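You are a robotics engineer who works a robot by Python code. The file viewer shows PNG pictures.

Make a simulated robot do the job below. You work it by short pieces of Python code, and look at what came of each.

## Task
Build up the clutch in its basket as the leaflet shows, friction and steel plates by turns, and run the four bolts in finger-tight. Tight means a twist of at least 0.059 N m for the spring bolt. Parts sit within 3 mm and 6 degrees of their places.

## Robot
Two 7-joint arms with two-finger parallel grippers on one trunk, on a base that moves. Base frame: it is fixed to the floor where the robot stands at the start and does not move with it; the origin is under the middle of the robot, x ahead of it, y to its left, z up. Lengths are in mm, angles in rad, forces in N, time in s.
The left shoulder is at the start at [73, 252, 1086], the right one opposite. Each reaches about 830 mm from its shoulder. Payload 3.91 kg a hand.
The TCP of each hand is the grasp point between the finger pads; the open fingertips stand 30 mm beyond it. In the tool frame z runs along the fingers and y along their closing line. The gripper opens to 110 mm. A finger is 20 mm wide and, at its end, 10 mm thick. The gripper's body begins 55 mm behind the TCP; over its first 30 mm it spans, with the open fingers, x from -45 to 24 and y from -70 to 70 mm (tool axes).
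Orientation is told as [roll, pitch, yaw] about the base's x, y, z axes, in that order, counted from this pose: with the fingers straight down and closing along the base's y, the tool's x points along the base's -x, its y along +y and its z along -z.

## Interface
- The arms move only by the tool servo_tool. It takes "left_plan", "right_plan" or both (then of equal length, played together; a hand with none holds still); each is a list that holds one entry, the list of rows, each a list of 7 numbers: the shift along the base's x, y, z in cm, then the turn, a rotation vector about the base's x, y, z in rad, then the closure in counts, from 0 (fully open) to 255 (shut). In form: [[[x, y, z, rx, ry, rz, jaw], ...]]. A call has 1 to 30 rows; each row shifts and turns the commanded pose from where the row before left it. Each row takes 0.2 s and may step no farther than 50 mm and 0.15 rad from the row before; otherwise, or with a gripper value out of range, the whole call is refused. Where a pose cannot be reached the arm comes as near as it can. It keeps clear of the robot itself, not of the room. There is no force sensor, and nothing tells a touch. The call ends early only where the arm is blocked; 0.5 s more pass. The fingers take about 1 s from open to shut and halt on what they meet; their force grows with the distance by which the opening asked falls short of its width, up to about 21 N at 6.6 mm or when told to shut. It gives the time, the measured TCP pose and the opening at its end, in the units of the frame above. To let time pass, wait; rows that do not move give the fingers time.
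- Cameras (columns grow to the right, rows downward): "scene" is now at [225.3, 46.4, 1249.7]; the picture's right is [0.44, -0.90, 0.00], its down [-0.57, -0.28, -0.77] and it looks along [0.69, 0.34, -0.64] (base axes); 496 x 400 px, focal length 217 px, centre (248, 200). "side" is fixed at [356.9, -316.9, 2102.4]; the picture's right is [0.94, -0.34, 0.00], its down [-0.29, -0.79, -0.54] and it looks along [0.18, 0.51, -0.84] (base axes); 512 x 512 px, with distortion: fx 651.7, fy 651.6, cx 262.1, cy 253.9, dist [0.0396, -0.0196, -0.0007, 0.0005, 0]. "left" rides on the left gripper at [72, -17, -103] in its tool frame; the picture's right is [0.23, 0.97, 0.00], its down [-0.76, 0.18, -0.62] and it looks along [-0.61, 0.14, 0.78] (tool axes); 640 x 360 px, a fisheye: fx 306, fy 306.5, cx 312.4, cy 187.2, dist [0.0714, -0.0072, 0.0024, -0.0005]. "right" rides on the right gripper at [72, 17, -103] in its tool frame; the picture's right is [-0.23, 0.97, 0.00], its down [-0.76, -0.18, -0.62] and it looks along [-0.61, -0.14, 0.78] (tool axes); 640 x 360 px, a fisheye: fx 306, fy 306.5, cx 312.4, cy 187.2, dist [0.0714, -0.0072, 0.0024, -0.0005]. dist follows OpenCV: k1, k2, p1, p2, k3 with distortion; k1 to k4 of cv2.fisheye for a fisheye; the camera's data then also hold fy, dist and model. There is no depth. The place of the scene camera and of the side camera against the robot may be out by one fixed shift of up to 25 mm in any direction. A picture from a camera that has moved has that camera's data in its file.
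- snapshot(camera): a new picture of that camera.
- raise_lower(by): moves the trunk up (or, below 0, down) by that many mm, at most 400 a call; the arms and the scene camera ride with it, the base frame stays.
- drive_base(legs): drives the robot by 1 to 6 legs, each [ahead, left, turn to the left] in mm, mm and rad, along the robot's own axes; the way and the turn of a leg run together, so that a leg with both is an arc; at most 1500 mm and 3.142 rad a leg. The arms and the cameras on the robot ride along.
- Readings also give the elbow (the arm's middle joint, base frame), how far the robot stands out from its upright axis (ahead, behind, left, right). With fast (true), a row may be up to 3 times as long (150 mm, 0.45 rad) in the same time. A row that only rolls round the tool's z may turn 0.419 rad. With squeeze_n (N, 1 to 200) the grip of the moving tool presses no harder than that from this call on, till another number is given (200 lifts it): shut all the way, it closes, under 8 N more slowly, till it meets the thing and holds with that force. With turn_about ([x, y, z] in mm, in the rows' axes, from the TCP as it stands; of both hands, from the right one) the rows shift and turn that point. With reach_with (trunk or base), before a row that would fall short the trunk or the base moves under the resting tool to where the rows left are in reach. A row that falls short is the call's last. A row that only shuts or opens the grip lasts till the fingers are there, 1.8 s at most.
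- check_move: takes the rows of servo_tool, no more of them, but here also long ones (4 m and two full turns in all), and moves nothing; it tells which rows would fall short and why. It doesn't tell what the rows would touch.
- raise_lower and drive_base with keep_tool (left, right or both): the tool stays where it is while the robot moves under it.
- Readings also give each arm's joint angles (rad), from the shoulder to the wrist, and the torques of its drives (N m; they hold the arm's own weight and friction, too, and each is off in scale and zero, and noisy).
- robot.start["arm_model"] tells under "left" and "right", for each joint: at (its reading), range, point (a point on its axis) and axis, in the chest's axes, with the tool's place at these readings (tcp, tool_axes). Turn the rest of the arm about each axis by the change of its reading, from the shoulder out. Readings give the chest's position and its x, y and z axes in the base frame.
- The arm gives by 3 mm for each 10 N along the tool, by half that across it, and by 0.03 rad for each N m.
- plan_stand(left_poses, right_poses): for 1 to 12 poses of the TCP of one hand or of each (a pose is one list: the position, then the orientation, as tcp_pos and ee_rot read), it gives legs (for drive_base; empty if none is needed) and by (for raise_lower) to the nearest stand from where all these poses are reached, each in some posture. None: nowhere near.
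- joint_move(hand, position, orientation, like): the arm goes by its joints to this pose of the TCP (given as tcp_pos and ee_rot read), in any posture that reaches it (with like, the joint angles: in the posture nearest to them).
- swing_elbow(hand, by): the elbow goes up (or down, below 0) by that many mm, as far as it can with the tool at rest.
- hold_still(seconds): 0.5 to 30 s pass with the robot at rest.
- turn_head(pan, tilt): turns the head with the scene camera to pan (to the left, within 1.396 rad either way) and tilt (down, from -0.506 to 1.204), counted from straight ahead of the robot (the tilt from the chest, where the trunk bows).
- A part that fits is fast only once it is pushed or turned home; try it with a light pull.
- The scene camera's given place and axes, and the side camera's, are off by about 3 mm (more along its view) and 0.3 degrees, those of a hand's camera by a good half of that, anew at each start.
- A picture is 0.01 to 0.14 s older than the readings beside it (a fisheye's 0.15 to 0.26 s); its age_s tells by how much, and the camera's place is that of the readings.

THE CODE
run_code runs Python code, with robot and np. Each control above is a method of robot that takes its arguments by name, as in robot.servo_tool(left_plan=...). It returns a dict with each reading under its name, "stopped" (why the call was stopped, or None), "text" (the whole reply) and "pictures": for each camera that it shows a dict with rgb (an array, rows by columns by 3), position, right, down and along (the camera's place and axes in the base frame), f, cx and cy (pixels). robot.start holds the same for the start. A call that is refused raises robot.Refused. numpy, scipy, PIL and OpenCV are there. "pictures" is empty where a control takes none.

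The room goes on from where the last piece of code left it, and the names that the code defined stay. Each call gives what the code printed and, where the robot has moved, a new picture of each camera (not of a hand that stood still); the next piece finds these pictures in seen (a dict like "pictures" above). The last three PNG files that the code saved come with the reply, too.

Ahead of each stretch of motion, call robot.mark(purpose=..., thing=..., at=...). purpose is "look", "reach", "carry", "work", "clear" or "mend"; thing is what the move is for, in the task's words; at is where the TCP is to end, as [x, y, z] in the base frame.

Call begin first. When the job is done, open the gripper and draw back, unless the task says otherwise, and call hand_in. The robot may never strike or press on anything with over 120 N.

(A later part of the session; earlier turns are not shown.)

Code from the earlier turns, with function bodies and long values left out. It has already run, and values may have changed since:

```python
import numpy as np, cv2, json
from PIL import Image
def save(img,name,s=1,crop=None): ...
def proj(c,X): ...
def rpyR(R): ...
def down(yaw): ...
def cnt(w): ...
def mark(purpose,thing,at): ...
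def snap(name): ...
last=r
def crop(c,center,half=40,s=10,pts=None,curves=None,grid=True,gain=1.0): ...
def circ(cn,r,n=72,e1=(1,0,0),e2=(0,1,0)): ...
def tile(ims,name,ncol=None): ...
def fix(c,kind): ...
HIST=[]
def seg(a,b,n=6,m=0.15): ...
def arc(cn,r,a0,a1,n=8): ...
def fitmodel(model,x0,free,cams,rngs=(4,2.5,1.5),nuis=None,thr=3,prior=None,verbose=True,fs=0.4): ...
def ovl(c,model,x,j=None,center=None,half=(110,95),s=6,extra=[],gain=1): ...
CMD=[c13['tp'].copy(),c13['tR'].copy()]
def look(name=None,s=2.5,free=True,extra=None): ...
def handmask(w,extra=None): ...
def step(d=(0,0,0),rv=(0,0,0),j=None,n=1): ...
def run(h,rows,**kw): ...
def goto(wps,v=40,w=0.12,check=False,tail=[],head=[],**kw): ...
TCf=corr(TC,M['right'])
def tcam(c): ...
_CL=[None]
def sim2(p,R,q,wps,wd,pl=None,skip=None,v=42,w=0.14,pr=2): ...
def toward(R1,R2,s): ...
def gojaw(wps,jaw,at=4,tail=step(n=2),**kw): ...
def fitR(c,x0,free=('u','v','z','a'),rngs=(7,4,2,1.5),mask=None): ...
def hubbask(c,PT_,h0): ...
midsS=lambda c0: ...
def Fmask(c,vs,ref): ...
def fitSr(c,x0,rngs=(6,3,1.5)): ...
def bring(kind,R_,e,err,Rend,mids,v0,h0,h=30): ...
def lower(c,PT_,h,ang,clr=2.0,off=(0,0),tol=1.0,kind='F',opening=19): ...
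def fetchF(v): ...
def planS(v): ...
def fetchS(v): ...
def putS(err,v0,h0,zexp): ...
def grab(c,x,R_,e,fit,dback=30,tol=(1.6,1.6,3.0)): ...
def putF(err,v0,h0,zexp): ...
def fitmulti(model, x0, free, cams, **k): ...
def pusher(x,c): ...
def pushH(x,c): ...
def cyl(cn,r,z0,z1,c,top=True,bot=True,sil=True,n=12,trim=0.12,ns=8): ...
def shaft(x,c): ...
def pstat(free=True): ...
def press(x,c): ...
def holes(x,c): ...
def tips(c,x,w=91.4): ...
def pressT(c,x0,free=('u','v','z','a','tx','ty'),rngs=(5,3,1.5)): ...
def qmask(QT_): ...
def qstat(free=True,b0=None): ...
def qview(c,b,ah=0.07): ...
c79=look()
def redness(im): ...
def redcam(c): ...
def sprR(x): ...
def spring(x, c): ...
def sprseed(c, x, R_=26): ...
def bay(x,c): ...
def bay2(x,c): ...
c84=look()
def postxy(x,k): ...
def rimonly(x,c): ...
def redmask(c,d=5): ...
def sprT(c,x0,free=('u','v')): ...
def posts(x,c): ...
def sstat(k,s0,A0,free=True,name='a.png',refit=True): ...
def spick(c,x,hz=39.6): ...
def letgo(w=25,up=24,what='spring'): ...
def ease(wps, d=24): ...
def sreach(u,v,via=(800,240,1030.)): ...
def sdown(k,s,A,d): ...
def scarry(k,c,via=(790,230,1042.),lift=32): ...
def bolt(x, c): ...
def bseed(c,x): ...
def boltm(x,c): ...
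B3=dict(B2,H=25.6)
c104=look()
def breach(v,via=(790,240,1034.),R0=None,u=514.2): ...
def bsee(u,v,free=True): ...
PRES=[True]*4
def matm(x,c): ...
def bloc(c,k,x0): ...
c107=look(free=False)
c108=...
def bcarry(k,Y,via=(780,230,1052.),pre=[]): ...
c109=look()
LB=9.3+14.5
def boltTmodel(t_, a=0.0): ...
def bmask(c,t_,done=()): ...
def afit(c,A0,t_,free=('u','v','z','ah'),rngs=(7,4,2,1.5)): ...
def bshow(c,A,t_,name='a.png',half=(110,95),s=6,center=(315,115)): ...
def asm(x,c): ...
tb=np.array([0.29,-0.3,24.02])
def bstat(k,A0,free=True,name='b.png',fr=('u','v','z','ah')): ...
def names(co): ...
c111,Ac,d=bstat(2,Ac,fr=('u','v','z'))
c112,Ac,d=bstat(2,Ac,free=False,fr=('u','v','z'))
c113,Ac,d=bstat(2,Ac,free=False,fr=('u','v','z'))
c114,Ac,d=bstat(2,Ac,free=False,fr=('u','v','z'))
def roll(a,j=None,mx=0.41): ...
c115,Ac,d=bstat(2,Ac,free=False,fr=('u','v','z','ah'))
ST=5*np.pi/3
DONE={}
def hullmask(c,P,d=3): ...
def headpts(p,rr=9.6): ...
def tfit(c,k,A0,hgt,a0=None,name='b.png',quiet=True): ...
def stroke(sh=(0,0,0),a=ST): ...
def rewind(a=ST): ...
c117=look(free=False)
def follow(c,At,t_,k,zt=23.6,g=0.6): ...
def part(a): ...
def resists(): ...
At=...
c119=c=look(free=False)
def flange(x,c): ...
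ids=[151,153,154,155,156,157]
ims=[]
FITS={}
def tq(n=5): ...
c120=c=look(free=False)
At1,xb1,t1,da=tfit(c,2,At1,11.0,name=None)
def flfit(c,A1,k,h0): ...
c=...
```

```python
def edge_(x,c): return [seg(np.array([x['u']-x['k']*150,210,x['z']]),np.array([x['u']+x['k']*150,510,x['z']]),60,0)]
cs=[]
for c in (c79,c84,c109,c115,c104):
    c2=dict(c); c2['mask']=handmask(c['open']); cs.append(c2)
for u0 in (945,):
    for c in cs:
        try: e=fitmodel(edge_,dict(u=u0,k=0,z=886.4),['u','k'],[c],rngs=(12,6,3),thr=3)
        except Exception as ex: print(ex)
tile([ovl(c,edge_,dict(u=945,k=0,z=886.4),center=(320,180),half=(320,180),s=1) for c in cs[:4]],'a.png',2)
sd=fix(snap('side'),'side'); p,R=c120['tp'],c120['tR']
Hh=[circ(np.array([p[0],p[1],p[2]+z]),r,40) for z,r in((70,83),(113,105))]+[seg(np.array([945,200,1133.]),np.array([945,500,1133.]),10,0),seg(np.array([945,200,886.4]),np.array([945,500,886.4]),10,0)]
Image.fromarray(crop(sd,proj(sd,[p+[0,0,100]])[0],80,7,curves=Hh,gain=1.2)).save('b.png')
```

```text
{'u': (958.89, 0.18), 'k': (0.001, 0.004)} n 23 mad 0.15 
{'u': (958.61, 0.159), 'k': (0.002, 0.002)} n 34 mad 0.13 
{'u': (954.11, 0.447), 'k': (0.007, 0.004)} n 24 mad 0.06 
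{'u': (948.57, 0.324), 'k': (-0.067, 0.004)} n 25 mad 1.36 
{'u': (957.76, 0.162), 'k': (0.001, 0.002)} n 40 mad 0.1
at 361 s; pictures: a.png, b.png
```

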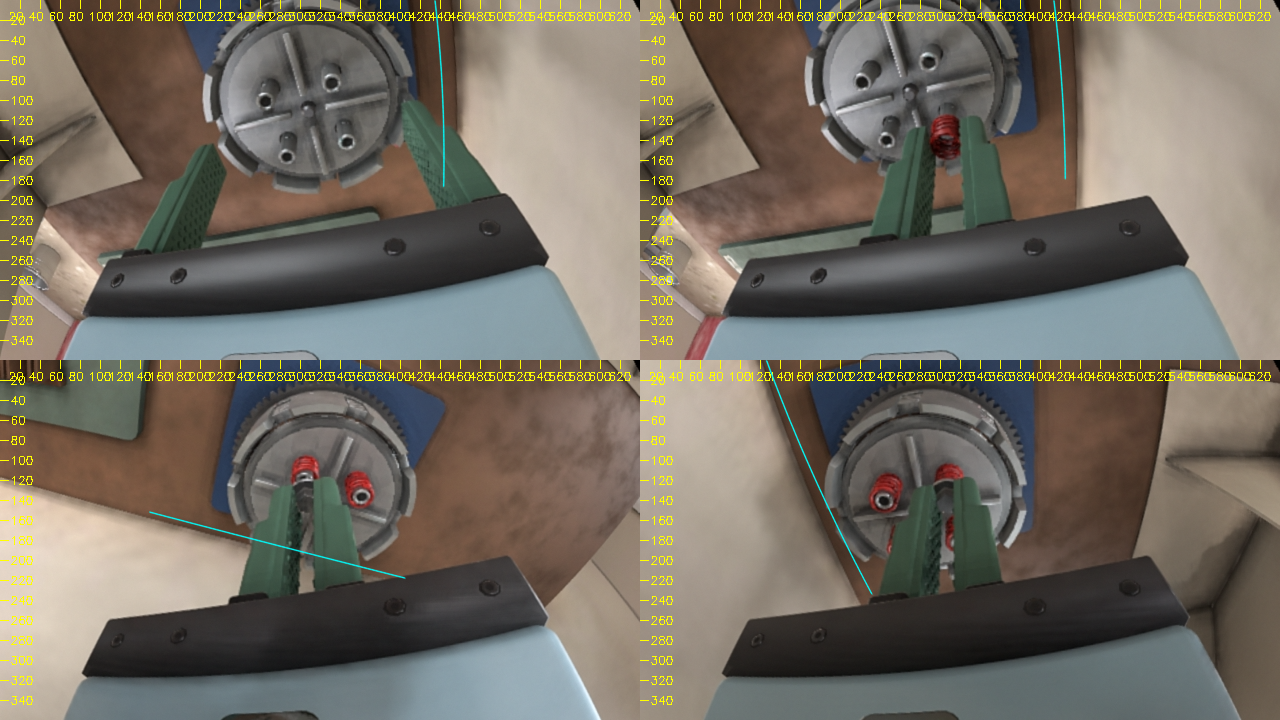

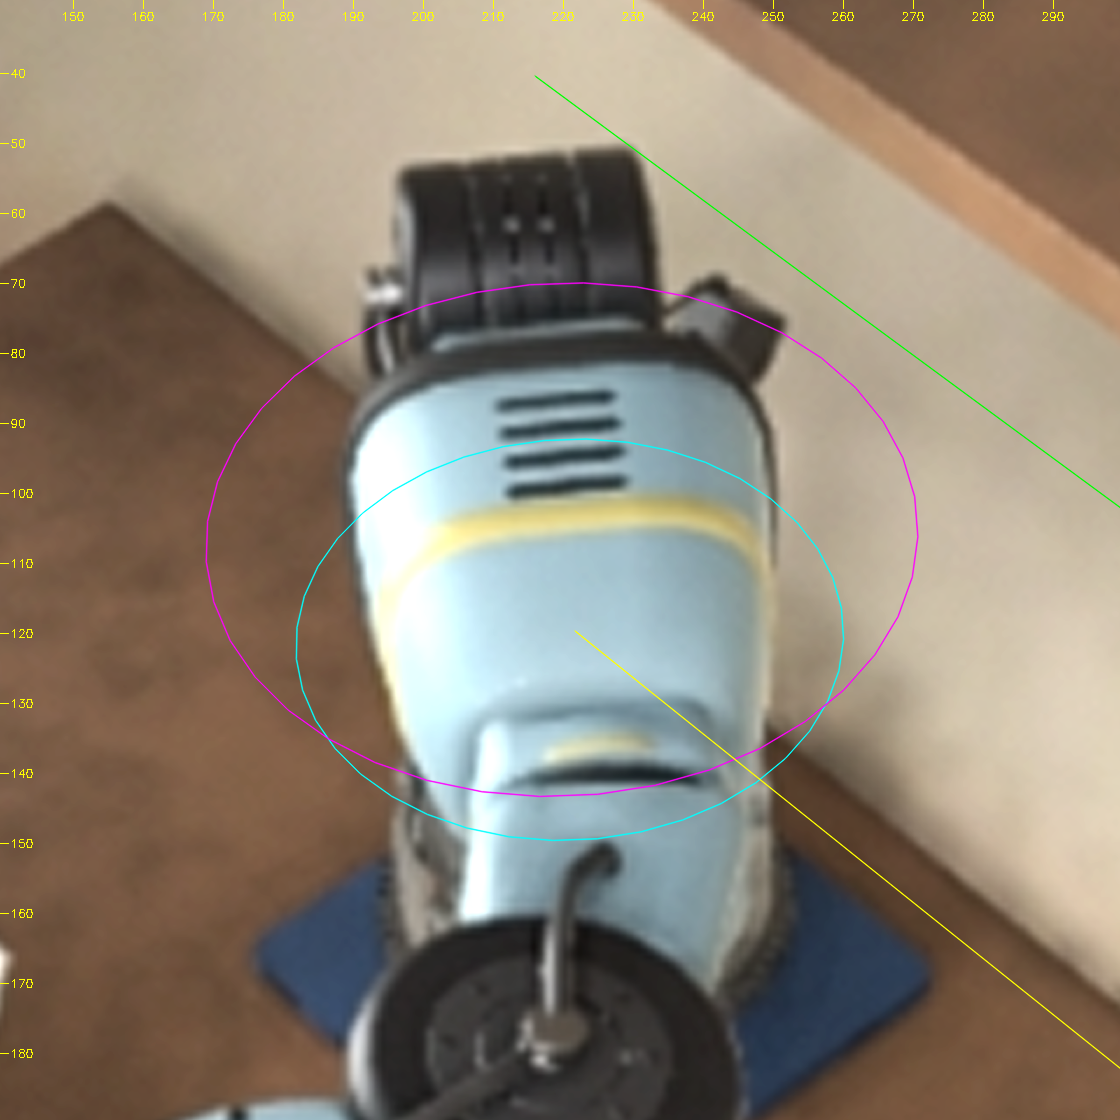

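```python
DONE[2]=10.6
mark('clear','spring bolt',CMD[0]+[0,0,22])
run('right',step(j=cnt(22))+step((0,0,7),j=cnt(22))+step((0,0,15),j=cnt(22)))
c121=c=look(); At,xb,t_,da=tfit(c,2,At1,10.8,a0=rpyR(c['tR'])[2]+np.pi/2+0.25,name='a.png'); print('flange',flfit(c,At,2,10.6))
Rb=down(-np.pi/2-0.06)
def breach(k,via=(790,240,1046.),s=0.4):
    u,v=513.7,-99.3-55*k
    wps=ease([(np.array(via,float),toward(CMD[1],Rb,s),None,42),(np.array([u+0.4,v,952.]),Rb,None,42)])
    sim2(CMD[0],CMD[1],last['right_joint angles'],wps,22,pr=0,w=0.14)
    mark('reach','spring bolt',(u,v,939))
    goto(wps,tail=step(n=2),w=0.14)
    c,x=bsee(u,v); x,t=bloc(c,k,x); return c,x,t
c122,xb,t=breach(1,s=0.3)
```

```text
right t 362.0 T [ 818.1  344.1 1041.3] rpy [0.003, 0.002, -2.798] open 21.4 q [ 1.64  0.76 -1.35  1.2  -1.72  1.65  0.61] elb [ 617.  114. 1208.] stop None {}
look 160 tcp [ 819.6   341.9  1040.28] [0.0038, 0.0023, -2.7959] meas-cmd [ 2.25 -5.53 -1.09] [-0.0021, -0.0015, -0.0023]
head over post 11.13, off axis [ 0.05 -0.23] | in tool [-0.77 -1.26 43.88] flats 0.203 | hub yaw 0.016 plate yaw -0.012 hub-basket [-0.2   0.36] plate z -3.25 [19.24, 0.21, 8.53, 0.65, -0.04, -0.04, 0.08]
flange 9.352576704820535
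  min {'rack': 101, 'walls': 64, 'bask': 27, 'leaf': 112, 'table': 33, 'wall': 34} rows 16
right t 365.7 T [ 511.8 -155.   952.6] rpy [-0.001, 0.0, -1.632] open 21.4 q [ 1.41  2.32 -1.82  1.99 -1.53  1.   -1.36] elb [ 251. -163. 1308.] stop None {}
look 161 tcp [ 512.58 -155.05  951.98] [0.001, -0.0014, -1.6268] meas-cmd [-1.52 -0.75 -0.02] [-0.0014, -0.001, 0.004]
{'u': (513.84, 0.07), 'v': (-154.92, 0.067), 'a': (-0.075, 0.028)} n 109 mad 0.35 
{'u': (513.81, 0.148), 'v': (-155.02, 0.374), 'z': (914.82, 0.821)} n 109 mad 0.33 
{'u': (513.86, 0.042), 'v': (-99.91, 0.07), 'z': (889.41, 0.132)} n 251 mad 0.31 
{'u': (513.85, 0.07), 'v': (-154.94, 0.067), 'a': (-0.076, 0.028)} n 110 mad 0.34 
head top in tool [ 0.23  1.22 36.98]
at 366 s; pictures: scene, right, side, a.png, b.png
```

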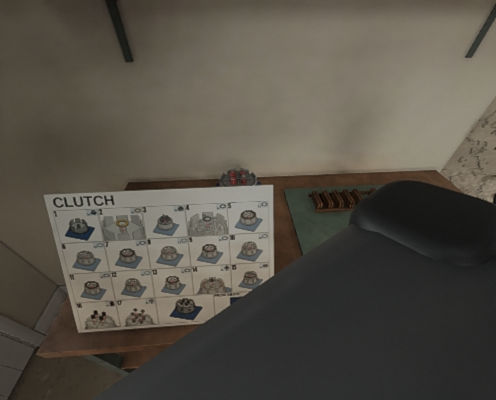

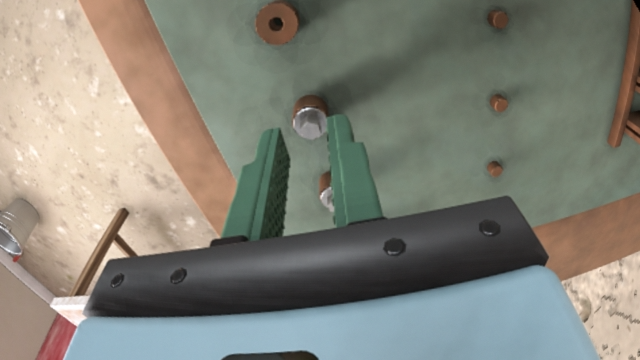

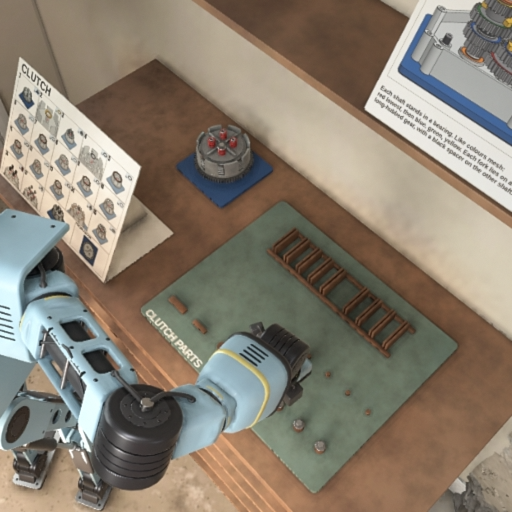

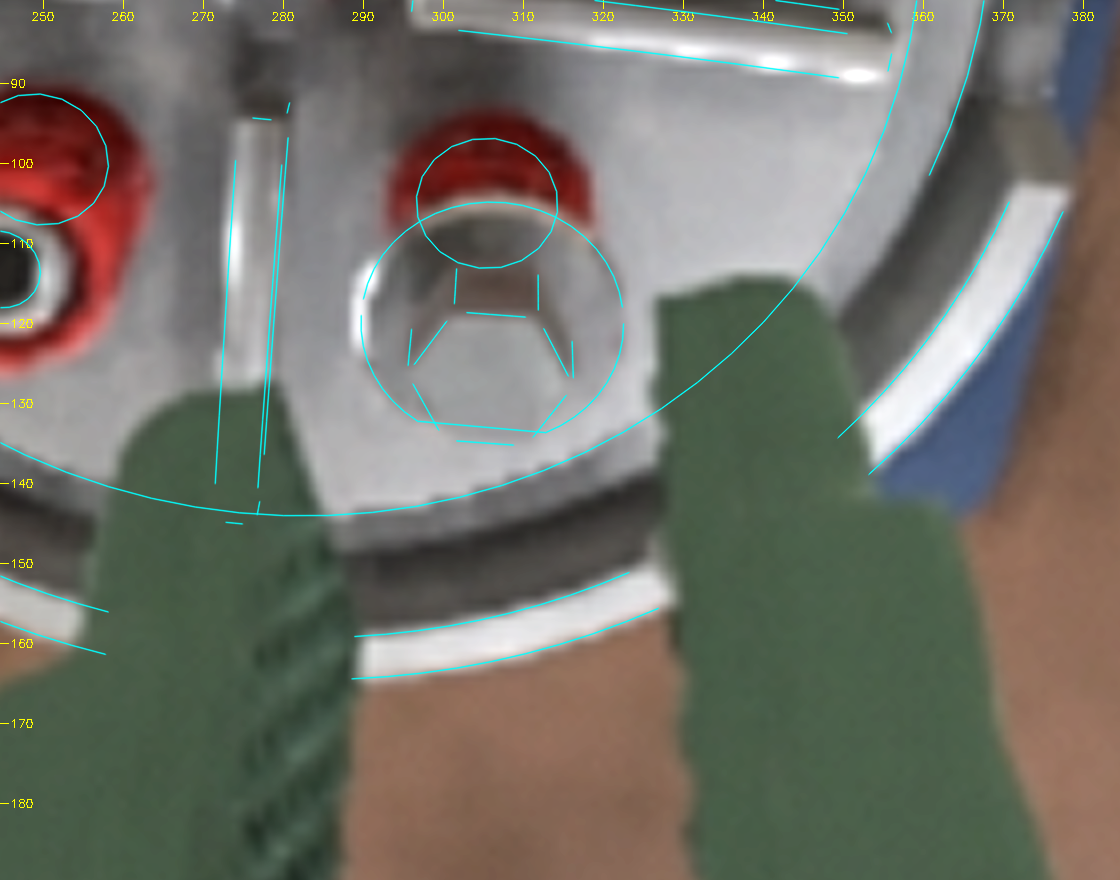

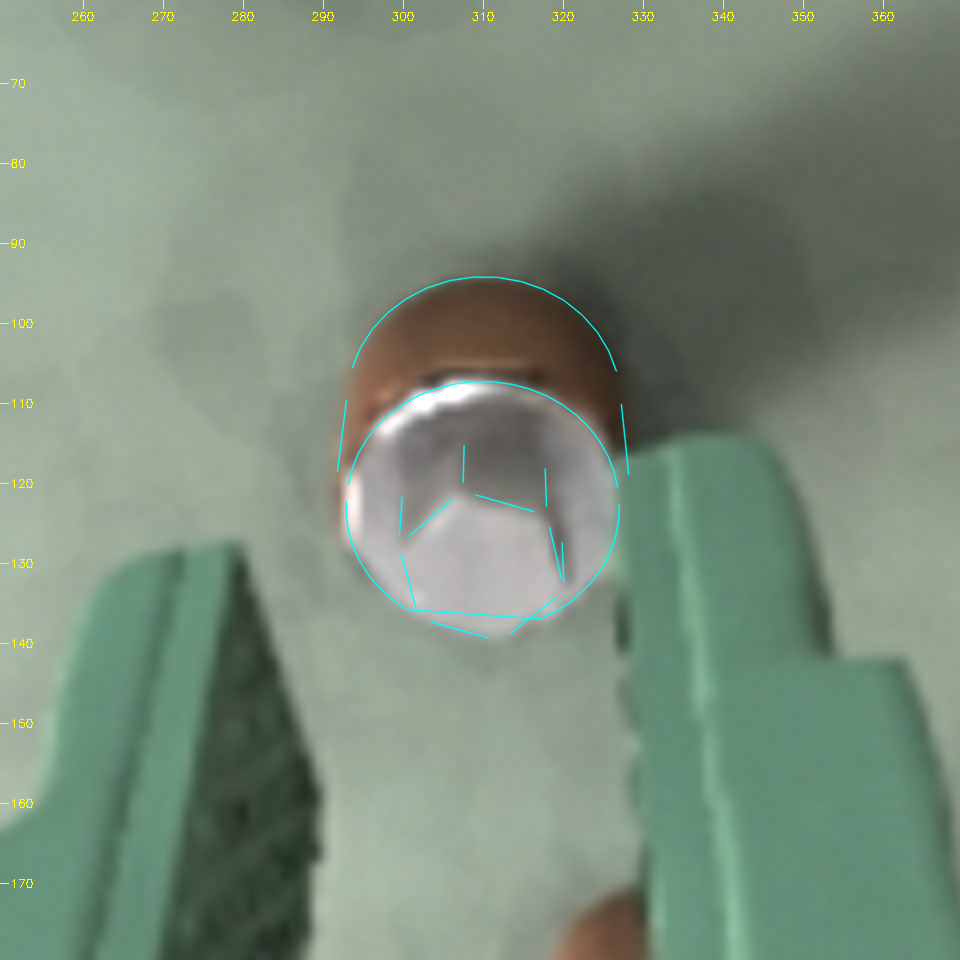

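```python
def bpick(c,k,xb):
    dlt=np.array([xb['u']+0.3,xb['v'],xb['z']+24.3])-c['tp']
    goto([(CMD[0]+dlt*[0.7,0.7,1],Rb,None,7)],tail=step(n=2))
    c=look(); xb,t=bloc(c,k,xb)
    e=c['tR']@(t-[0.1,-0.3,24.0])*0.8; print('shift',e.round(2))
    run('right',(step(e,j=cnt(22)) if np.abs(e).max()>0.5 else [])+step(j=255))
    c=look(free=False); xb,t=bloc(c,k,xb); print(last['right_opening'],last['right_joint torques'])
    Image.fromarray(ovl(c,bolt,xb,half=40,s=9,gain=1.2)).save('c.png')
    return c,xb,t
c123,xb,t=bpick(c122,1,xb)
assert 8.6<last['right_opening']<9.6
PRES[1]=False; tb=np.array([t[0],-0.2,t[2]])
AN=dict(At,u=835.0,v=362.8,z=968.6,skip=(2,)); AN.pop('_d')
mark('carry','spring bolt',postxy(AN,1)+[0,0,40])
def bcarry(k,Y,via=(780,230,1058.)):
    R1=down(Y); goal=postxy(AN,k)-R1@np.array([tb[0],tb[1],0])+[0,0,tb[2]+LB+6]
    pre=[(CMD[0]+[0,0,8],None,None,8),(CMD[0]+[0,0,34],None,None,26)]
    wps=pre+[(np.array(via,float),toward(CMD[1],R1,0.8),None,42),(goal+[-5,-18,13],R1,None,40),(goal+[-1,-3,4],R1,None,22),(goal,R1,None,20)]
    sim2(CMD[0],CMD[1],last['right_joint angles'],wps,10,pr=0,w=0.14)
    goto(wps,w=0.14,tail=step(n=2))
bcarry(1,0.56)
c124=look(); save(c124['rgb'][0:260,150:470],'a.png',5)
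```

```text
right t 366.6 T [ 513.7 -154.3  939.1] rpy [-0.001, 0.0, -1.632] open 21.4 q [ 1.42  2.29 -1.85  1.97 -1.55  0.96 -1.35] elb [ 257. -163. 1302.] stop None {}
look 162 tcp [ 513.89 -154.31  939.76] [0.0005, -0.0009, -1.6298] meas-cmd [-0.93  0.11  0.43] [-0.0009, -0.0004, 0.001]
{'u': (513.67, 0.04), 'v': (-99.02, 0.053), 'z': (889.95, 0.106)} n 262 mad 0.27 
{'u': (513.71, 0.069), 'v': (-154.02, 0.064), 'a': (0.046, 0.027)} n 96 mad 0.27 
head top in tool [ 0.3 -0.2 24.2]
shift [ 0.09  0.15 -0.16]
right t 367.2 T [ 513.7 -154.4  939.2] rpy [-0.001, 0.0, -1.632] open 9.0 q [ 1.42  2.29 -1.85  1.97 -1.55  0.96 -1.35] elb [ 257. -163. 1302.] stop None {}
look 163 tcp [ 513.93 -154.23  939.77] [0.0005, -0.001, -1.6298] meas-cmd [-0.65  0.15  0.34] [-0.0009, -0.0004, 0.0008]
{'u': (513.72, 0.052), 'v': (-99.67, 0.056), 'z': (889.76, 0.124)} n 148 mad 0.21 
{'u': (513.86, 0.159), 'v': (-154.73, 0.094), 'a': (0.076, 0.045)} n 31 mad 0.18 
head top in tool [-0.47 -0.06 24.4 ]
9.0 [-4.66, 5.0, 7.5, -0.41, 0.07, -0.06, -0.04]
  min {'rack': 117, 'walls': 83, 'bask': 25, 'leaf': 79, 'table': 23, 'wall': 53} rows 20
right t 371.7 T [ 817.9  381.6 1043.2] rpy [0.004, 0.001, 0.557] open 9.0 q [ 1.63  0.65 -1.29  1.1  -1.76  1.68 -2.74] elb [ 617.  149. 1207.] stop None {}
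look 164 tcp [ 817.42  382.93 1041.21] [0.0044, 0.0003, 0.5607] meas-cmd [0.89 2.83 1.64] [0.0036, 0.0026, 0.0007]
at 372 s; pictures: scene, right, side, c.png, a.png
```

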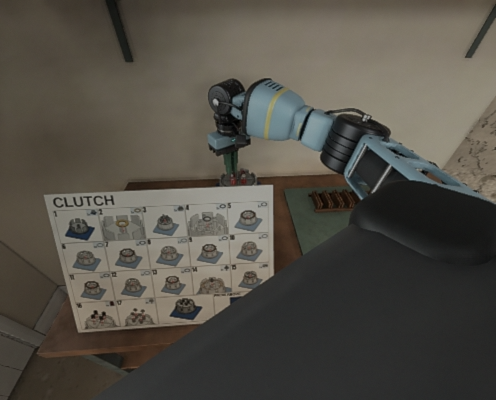

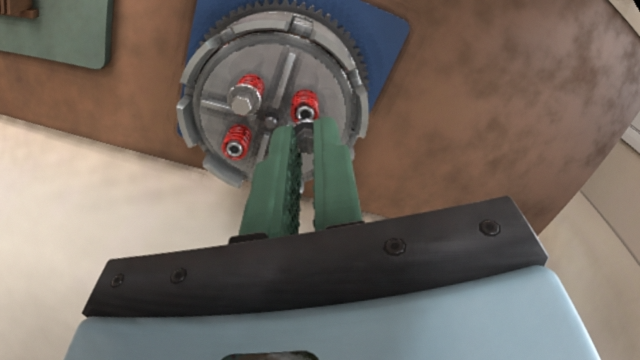

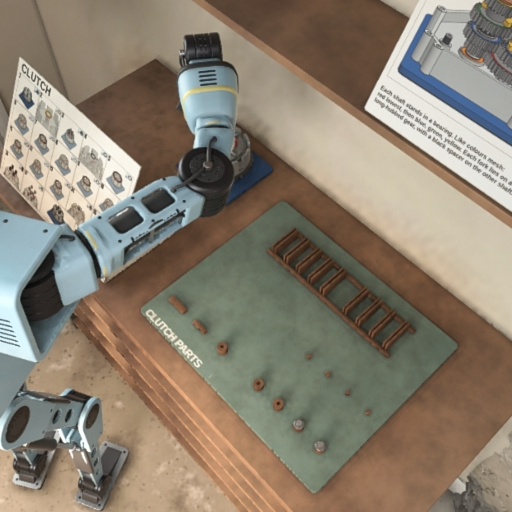

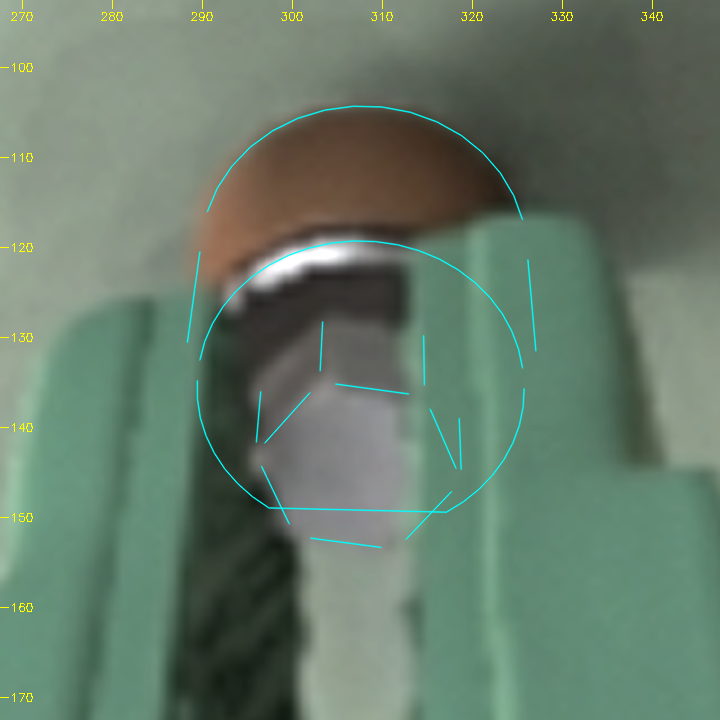

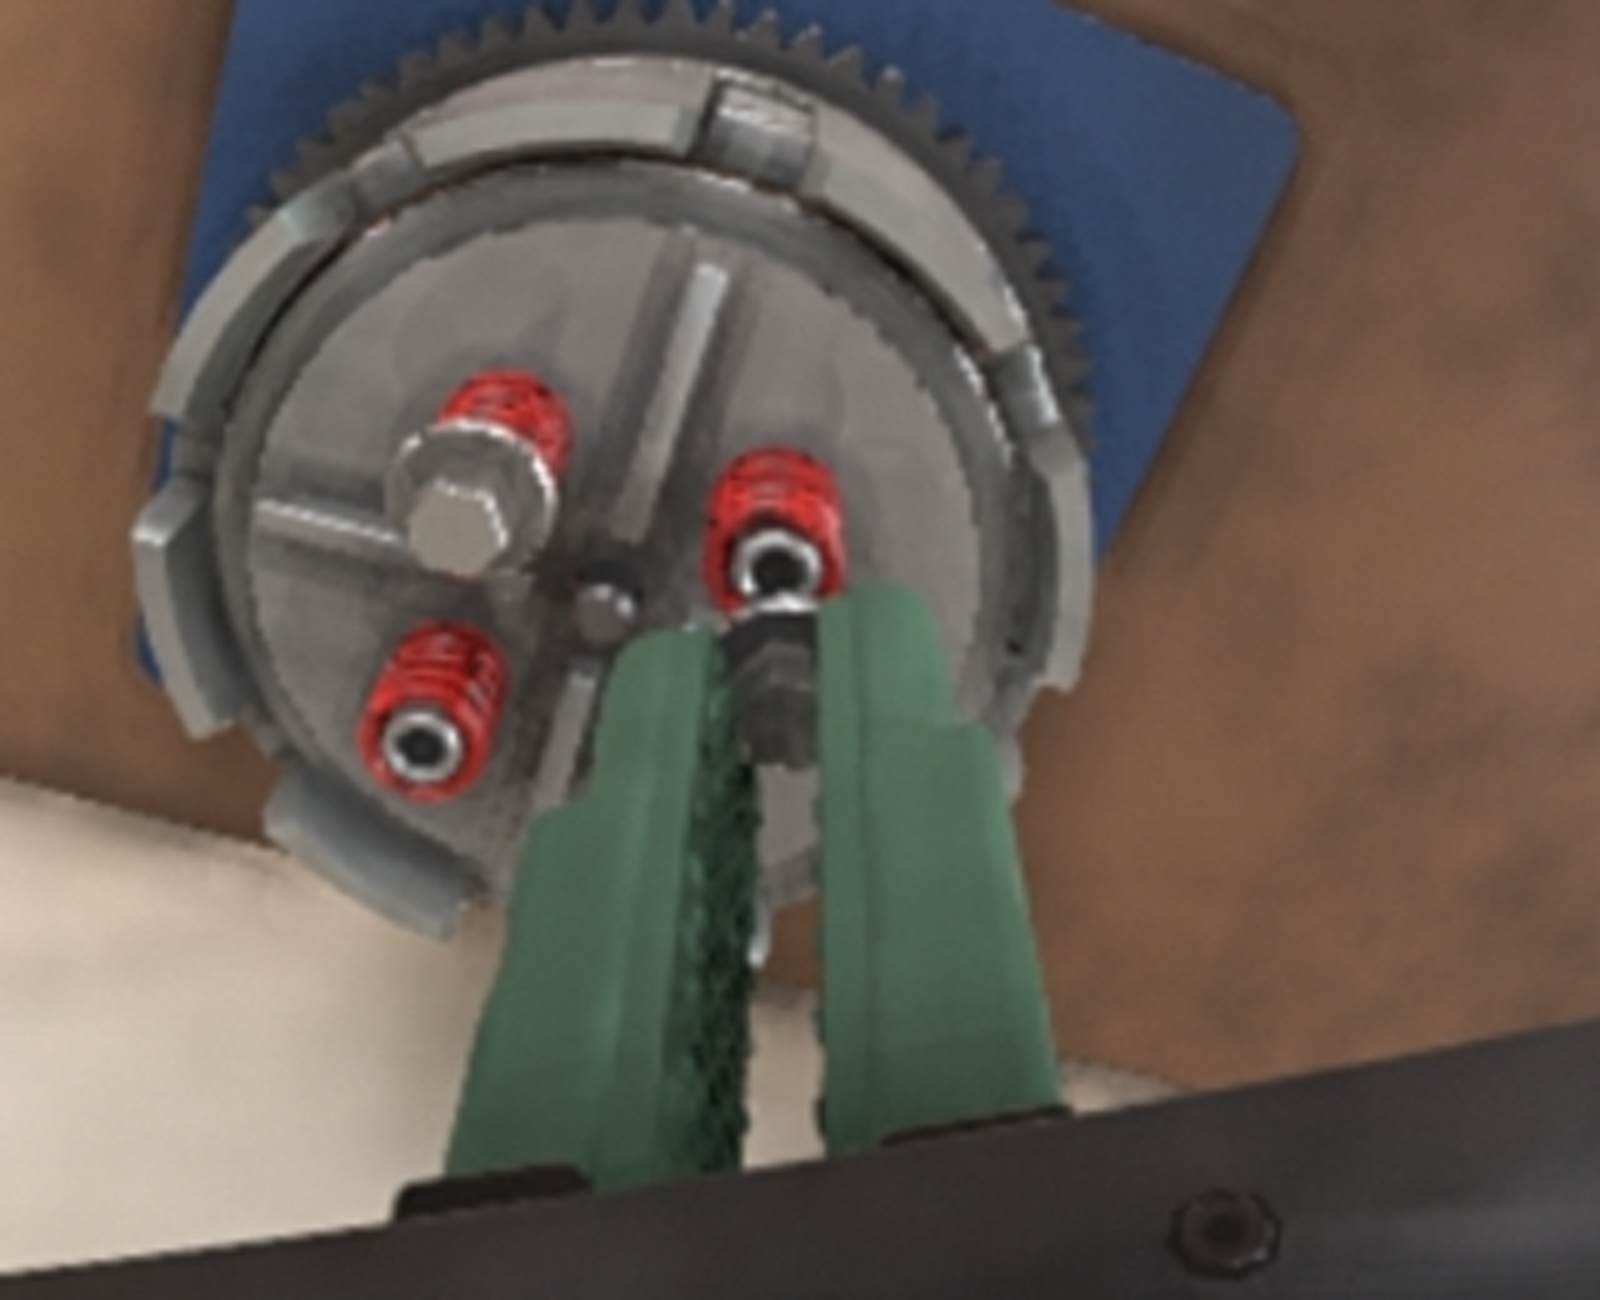

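```python
PRI={'pu':(0,0.5),'pv':(0,0.5),'pa':(0,0.025),'bu':(0,0.7),'bv':(0,0.7)}
def afit2(c,A0,full=True):
    c['mask']=bmask(c,tb); A1=dict(A0,skip=tuple(DONE)); A1=fitmodel(asm,A1,['u','v','z'],[c],rngs=(7,4),thr=2,verbose=False)
    for j,h in DONE.items(): c['mask']=np.maximum(c['mask'],hullmask(c,headpts(postxy(A1,j)+[0,0,h])))
    A1=fitmodel(asm,A1,['u','v','z']+(['ah','pu','pv','pa','bu','bv'] if full else []),[c],rngs=(3,2,1.5),thr=2,prior=PRI if full else None)
    return A1
def bstat(k,A0,free=True,name='b.png',full=False,c=None):
    c=c or look(free=free); A1=afit2(c,A0,full)
    tip=c['tp']+c['tR']@(tb+[0,0,LB]); d=tip-postxy(A1,k); print('tip - post',d.round(2),'torques',last['right_joint torques'],'opening',last['right_opening'])
    if name: bshow(c,A1,tb,name,half=(90,55),s=8,center=(300,120))
    return c,A1,d
def seatfit(c,A1,j,a0):
    pt=postxy(A1,j); m=c['mask']; c['mask']=handmask(c['open'])
    x=fitmodel(bolt,dict(B3,u=pt[0],v=pt[1],z=pt[2]+10.2,a=a0,hold=0),['z','a','u','v'],[c],rngs=(2.5,1.5),thr=1.5,verbose=False,prior={'u':(pt[0],0.12),'v':(pt[1],0.12)})
    print('post',j,'head over post %.2f'%(x['z']-pt[2]),'off',np.round([x['u']-pt[0],x['v']-pt[1]],2),'angle %.3f'%x['a'],'flange %.2f'%flfit(c,A1,j,10.2)); c['mask']=m; return x
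c124,Ac,d=bstat(1,AN,full=True,c=c124)
x=seatfit(c124,Ac,2,0.55+np.pi/2)
Image.fromarray(ovl(c124,bolt,x,half=30,s=14,gain=1.2,extra=[circ(postxy(Ac,2),5,30)])).save('a.png')
```

```text
{'u': (835.31, 0.131), 'v': (363.88, 0.107), 'z': (968.03, 0.137), 'ah': (0.017, 0.004), 'pu': (0.103, 0.129), 'pv': (-0.003, 0.124), 'pa': (-0.024, 0.005), 'bu': (0.369, 0.132), 'bv': (-0.328, 0.122)} n 363 mad 0.26 
tip - post [0.48 1.94 8.22] torques [20.05, 1.04, 7.57, 1.93, 0.17, -0.06, 0.11] opening 9.0
post 2 head over post 10.36 off [-0.05  0.1 ] angle 2.160 flange 10.08
at 372 s; pictures: b.png, a.png
```

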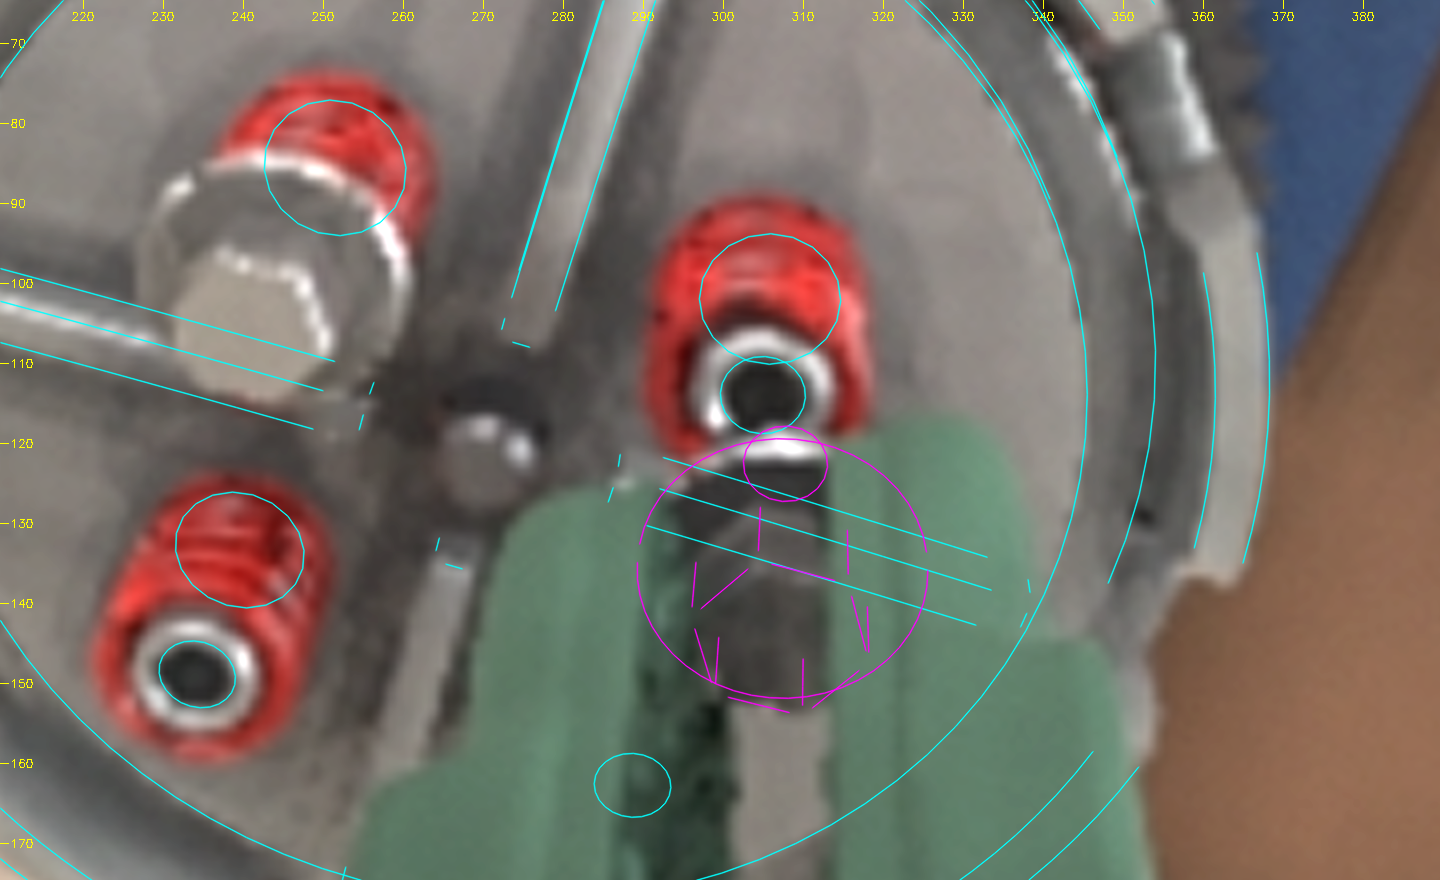

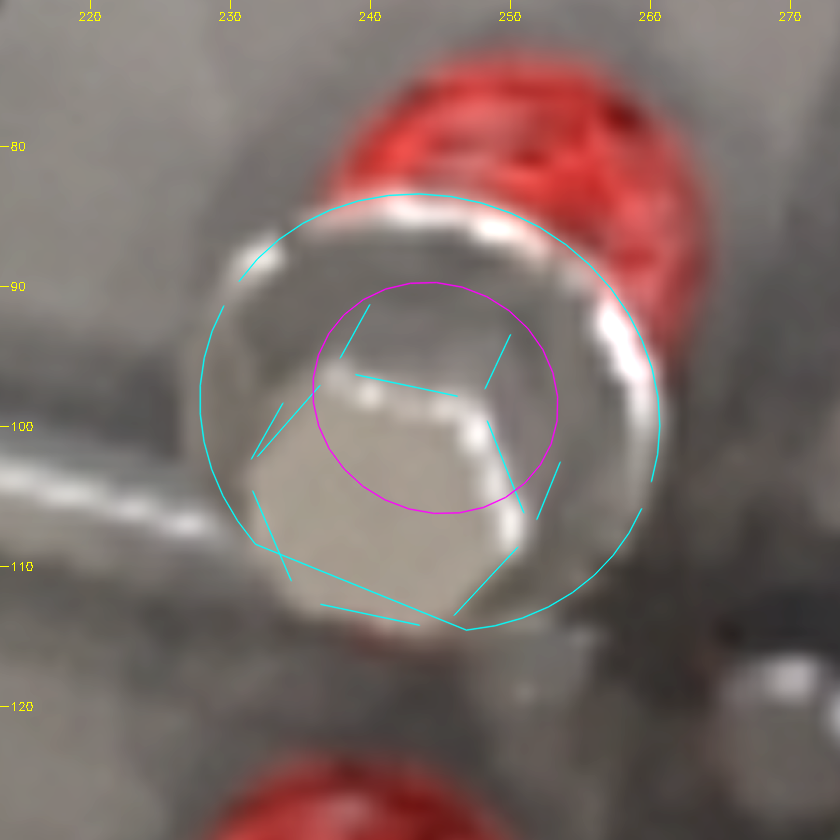

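```python
goto([(CMD[0]+[-0.3,-1.1,-6.0],None,None,6)],tail=step(n=2))
c125,Ac,d=bstat(1,Ac)
```

```text
right t 372.6 T [ 816.4  380.5 1034.5] rpy [0.004, 0.001, 0.557] open 9.0 q [ 1.61  0.66 -1.29  1.11 -1.76  1.67 -2.74] elb [ 619.  147. 1202.] stop None {}
look 165 tcp [ 816.09  380.11 1034.96] [0.002, 0.0001, 0.5589] meas-cmd [-0.37  0.4   0.98] [0.0009, 0.0007, -0.0012]
{'u': (835.16, 0.055), 'v': (363.36, 0.038), 'z': (968.21, 0.12)} n 341 mad 0.25 
tip - post [-0.64 -0.45  1.78] torques [20.38, 0.37, 7.72, 1.32, 0.16, 0.03, 0.04] opening 9.0
at 373 s; pictures: scene, right, side, b.png
```

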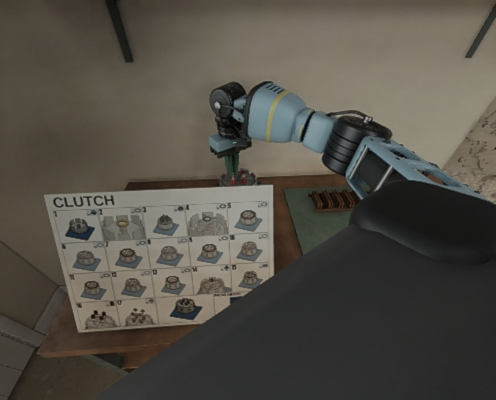

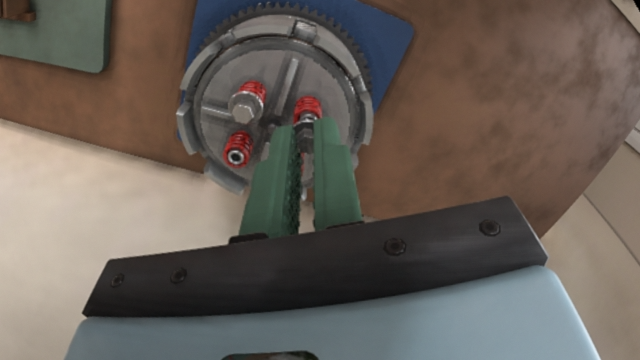

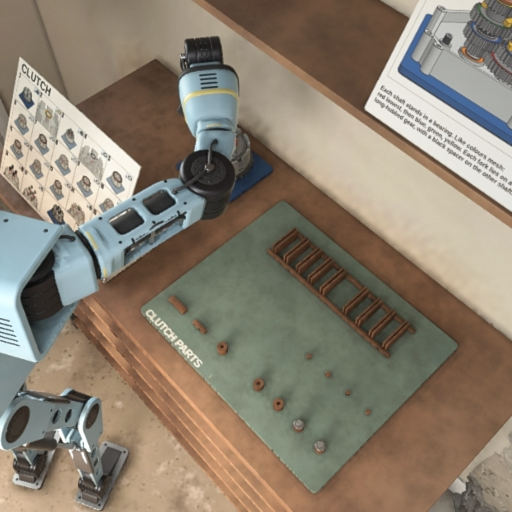

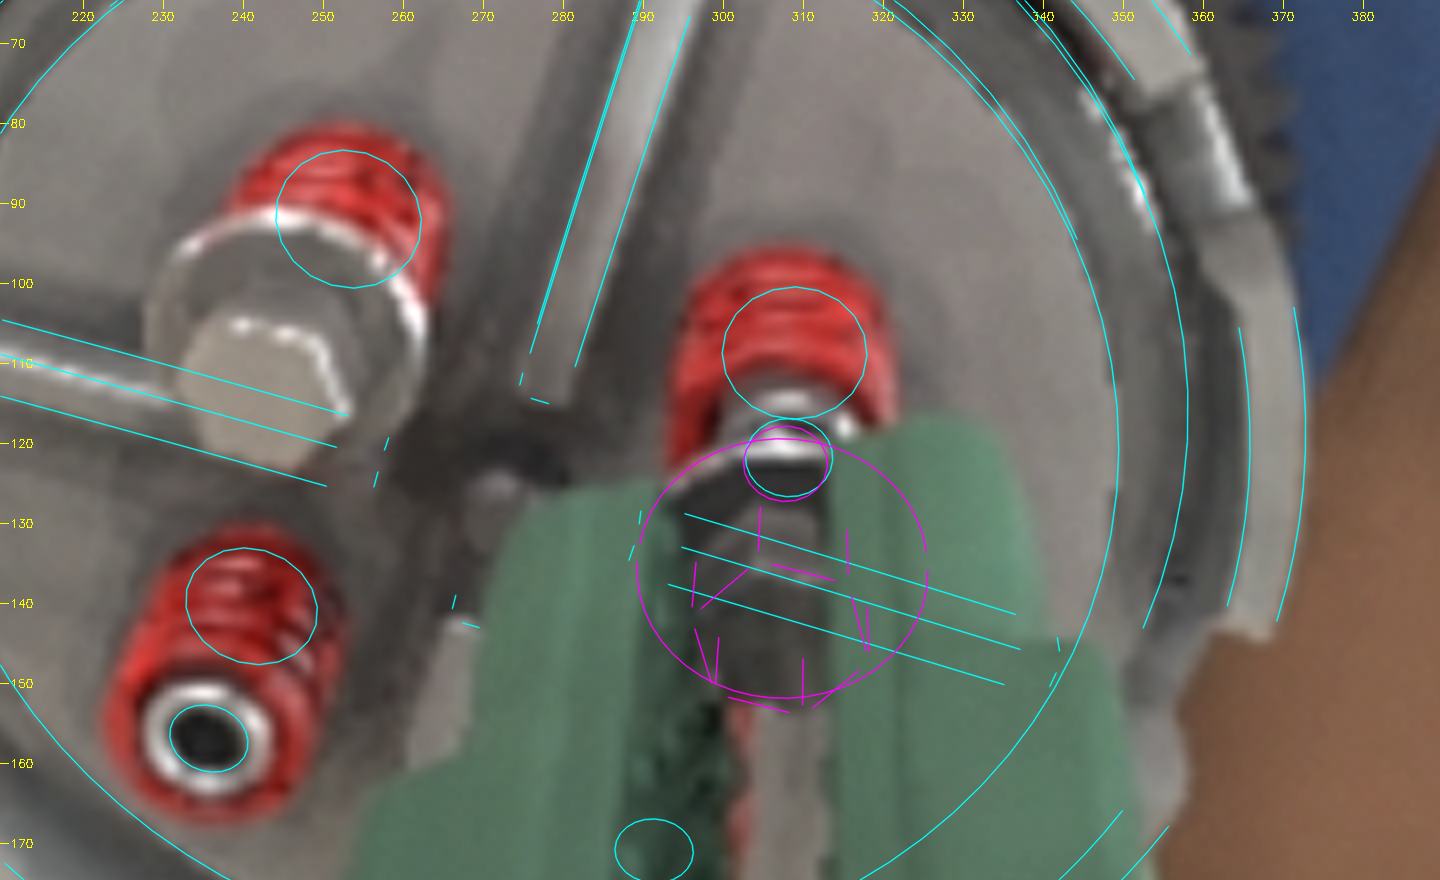

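```python
def binsert(k,Ac,d):
    t0=last['right_joint torques'][0]
    goto([(CMD[0]+[-0.8*d[0],-0.8*d[1],-0.6],None,None,3),(CMD[0]+[-0.8*d[0],-0.8*d[1],-3.6-d[2]],None,None,2.5)],tail=step(n=2))
    c,Ac,d=bstat(k,Ac,free=False)
    if d[2]<-2.4 and np.hypot(*d[:2])<1.3 and last['right_joint torques'][0]>t0-2.0:
        goto([(CMD[0]+[-0.5*d[0],-0.5*d[1],-7.7-2.3-d[2]],None,None,3.3)],tail=step(n=2))
        c,Ac,d=bstat(k,Ac,free=False)
    return c,Ac,d
c126,Ac,d=binsert(1,Ac,d)
```

```text
right t 373.9 T [ 815.6  380.5 1029.8] rpy [-0.003, 0.003, 0.557] open 9.0 q [ 1.61  0.66 -1.3   1.12 -1.77  1.66 -2.73] elb [ 615.  145. 1200.] stop None {}
look 166 tcp [ 815.52  380.46 1029.74] [-0.0031, 0.0016, 0.5592] meas-cmd [-1.36  0.29  0.89] [-0.0043, -0.001, -0.0007]
{'u': (835.14, 0.057), 'v': (363.6, 0.041), 'z': (968.56, 0.116)} n 318 mad 0.27 
tip - post [-1.11 -0.6  -3.79] torques [18.46, 0.22, 7.24, 1.03, 0.24, 0.37, 0.07] opening 9.0
right t 374.8 T [ 816.7  380.8 1025.6] rpy [-0.005, 0.003, 0.556] open 9.0 q [ 1.6   0.65 -1.3   1.11 -1.77  1.66 -2.74] elb [ 615.  149. 1198.] stop None {}
look 167 tcp [ 815.62  381.   1024.31] [-0.0044, 0.0051, 0.5578] meas-cmd [-1.81  0.53  1.68] [-0.0073, 0.0013, -0.0021]
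{'u': (835.07, 0.057), 'v': (364.06, 0.042), 'z': (967.66, 0.116)} n 307 mad 0.33 
tip - post [-1.05 -0.65 -8.32] torques [18.37, -0.37, 6.08, 1.1, 0.4, -0.19, -0.01] opening 9.0
at 375 s; pictures: scene, right, side, b.png
```

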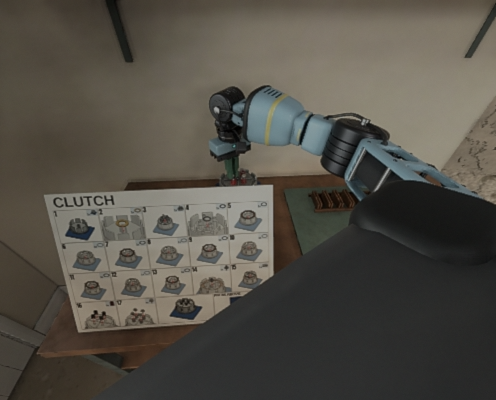

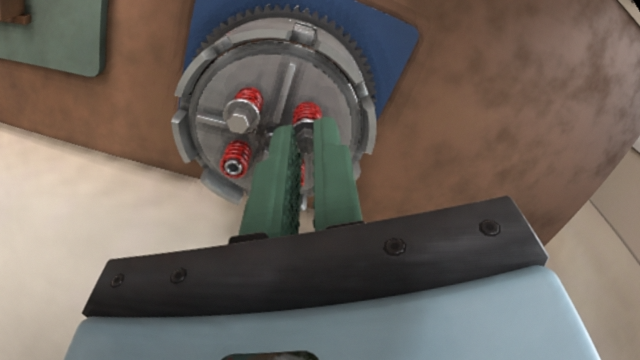

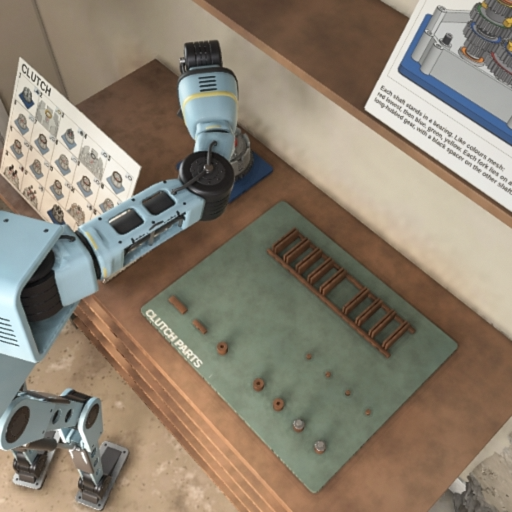

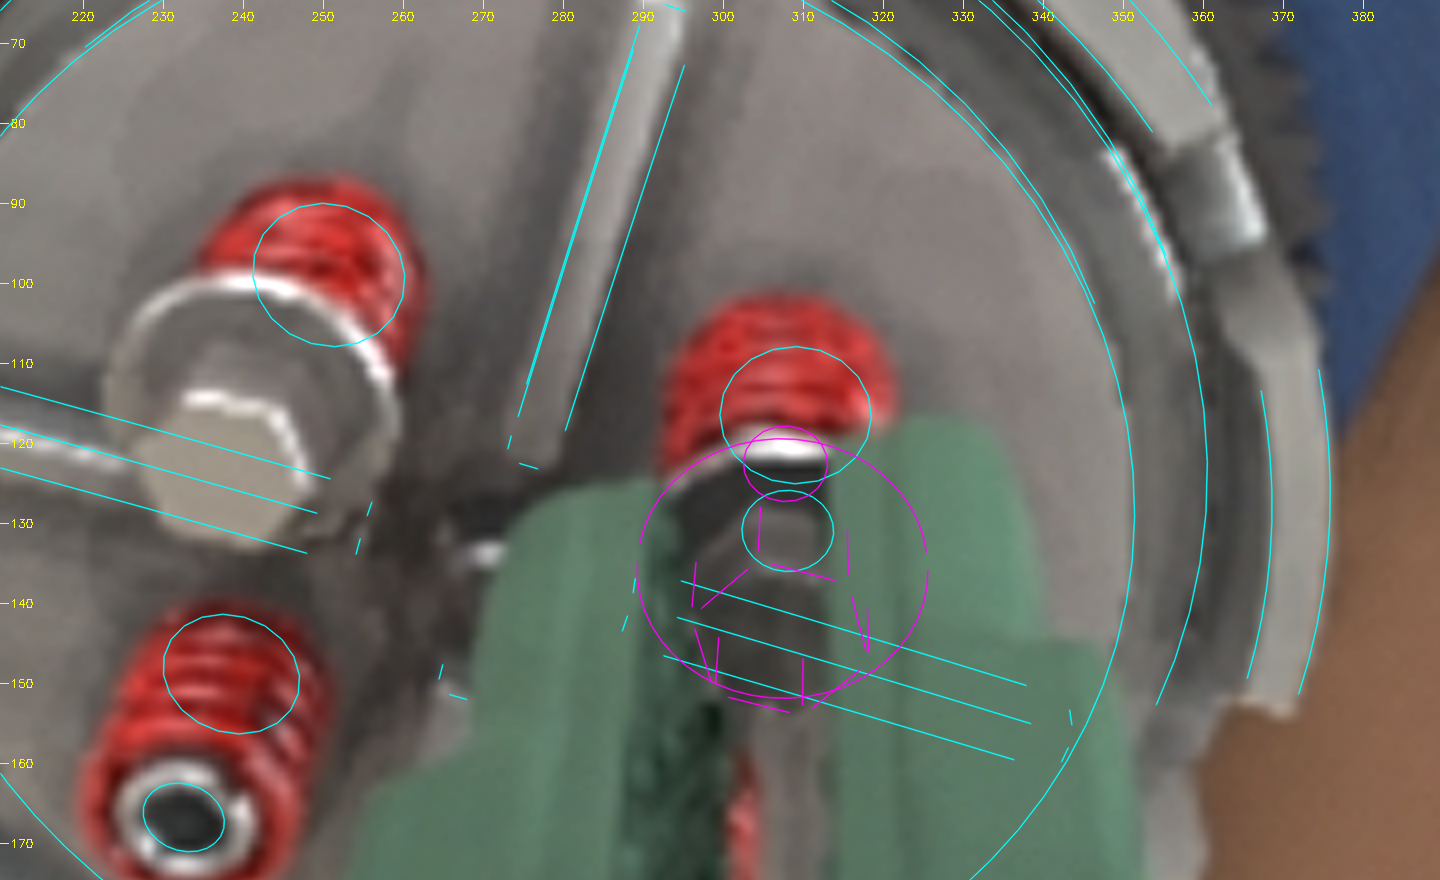

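```python
def resists(): return last['right_opening']>9.45
def check(k,At,hg):
    c=look(free=False); At,xb,t_,da=tfit(c,k,At,hg+0.5); f=flfit(c,At,k,hg); print('   flange measure %.2f (reckoned %.2f)'%(f,hg))
    pt=postxy(At,k); t_=c['tR'].T@(pt+[0,0,hg+0.3]-c['tp']); return c,At,t_,da
mark('work','spring bolt',c126['tp'])
run('right',roll(-ST,j=255)); print(last['right_opening'],last['right_joint torques'])
run('right',step((0,0,0.8),j=255)+step(j=cnt(22))+roll(ST,j=cnt(22))+step(n=1,j=cnt(22)))
hg=14.3-0.83; c,At,t_,da=check(1,Ac,hg); print(t_.round(2))
```

```text
right t 377.8 T [ 816.   380.5 1025.3] rpy [-0.005, 0.002, 1.605] open 8.9 q [ 1.44  0.6  -0.96  1.12 -2.02  1.79  2.45] elb [ 611.  158. 1159.] stop None {}
8.9 [17.85, 1.02, 6.13, 2.7, 0.02, 0.12, -0.04]
right t 381.4 T [ 816.8  379.4 1024.3] rpy [-0.001, 0.004, 0.562] open 22.0 q [ 1.62  0.66 -1.33  1.11 -1.75  1.64 -2.75] elb [ 614.  144. 1199.] stop None {}
look 168 tcp [ 815.82  379.62 1023.6 ] [0.0006, 0.0026, 0.5635] meas-cmd [-1.61 -0.85  0.17] [-0.0018, 0.0019, 0.0036]
head over post 13.73, off axis [-0.   -0.22] | in tool [-1.41  0.84 25.44] flats 0.061 | hub yaw 0.057 plate yaw 0.034 hub-basket [-0.36  0.25] plate z -3.25 [19.03, 0.92, 7.79, 1.08, 0.18, -0.13, 0.01]
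   flange measure 12.30 (reckoned 13.47)
[-1.53  1.03 25.4 ]
at 381 s; pictures: scene, right, side, b.png
```

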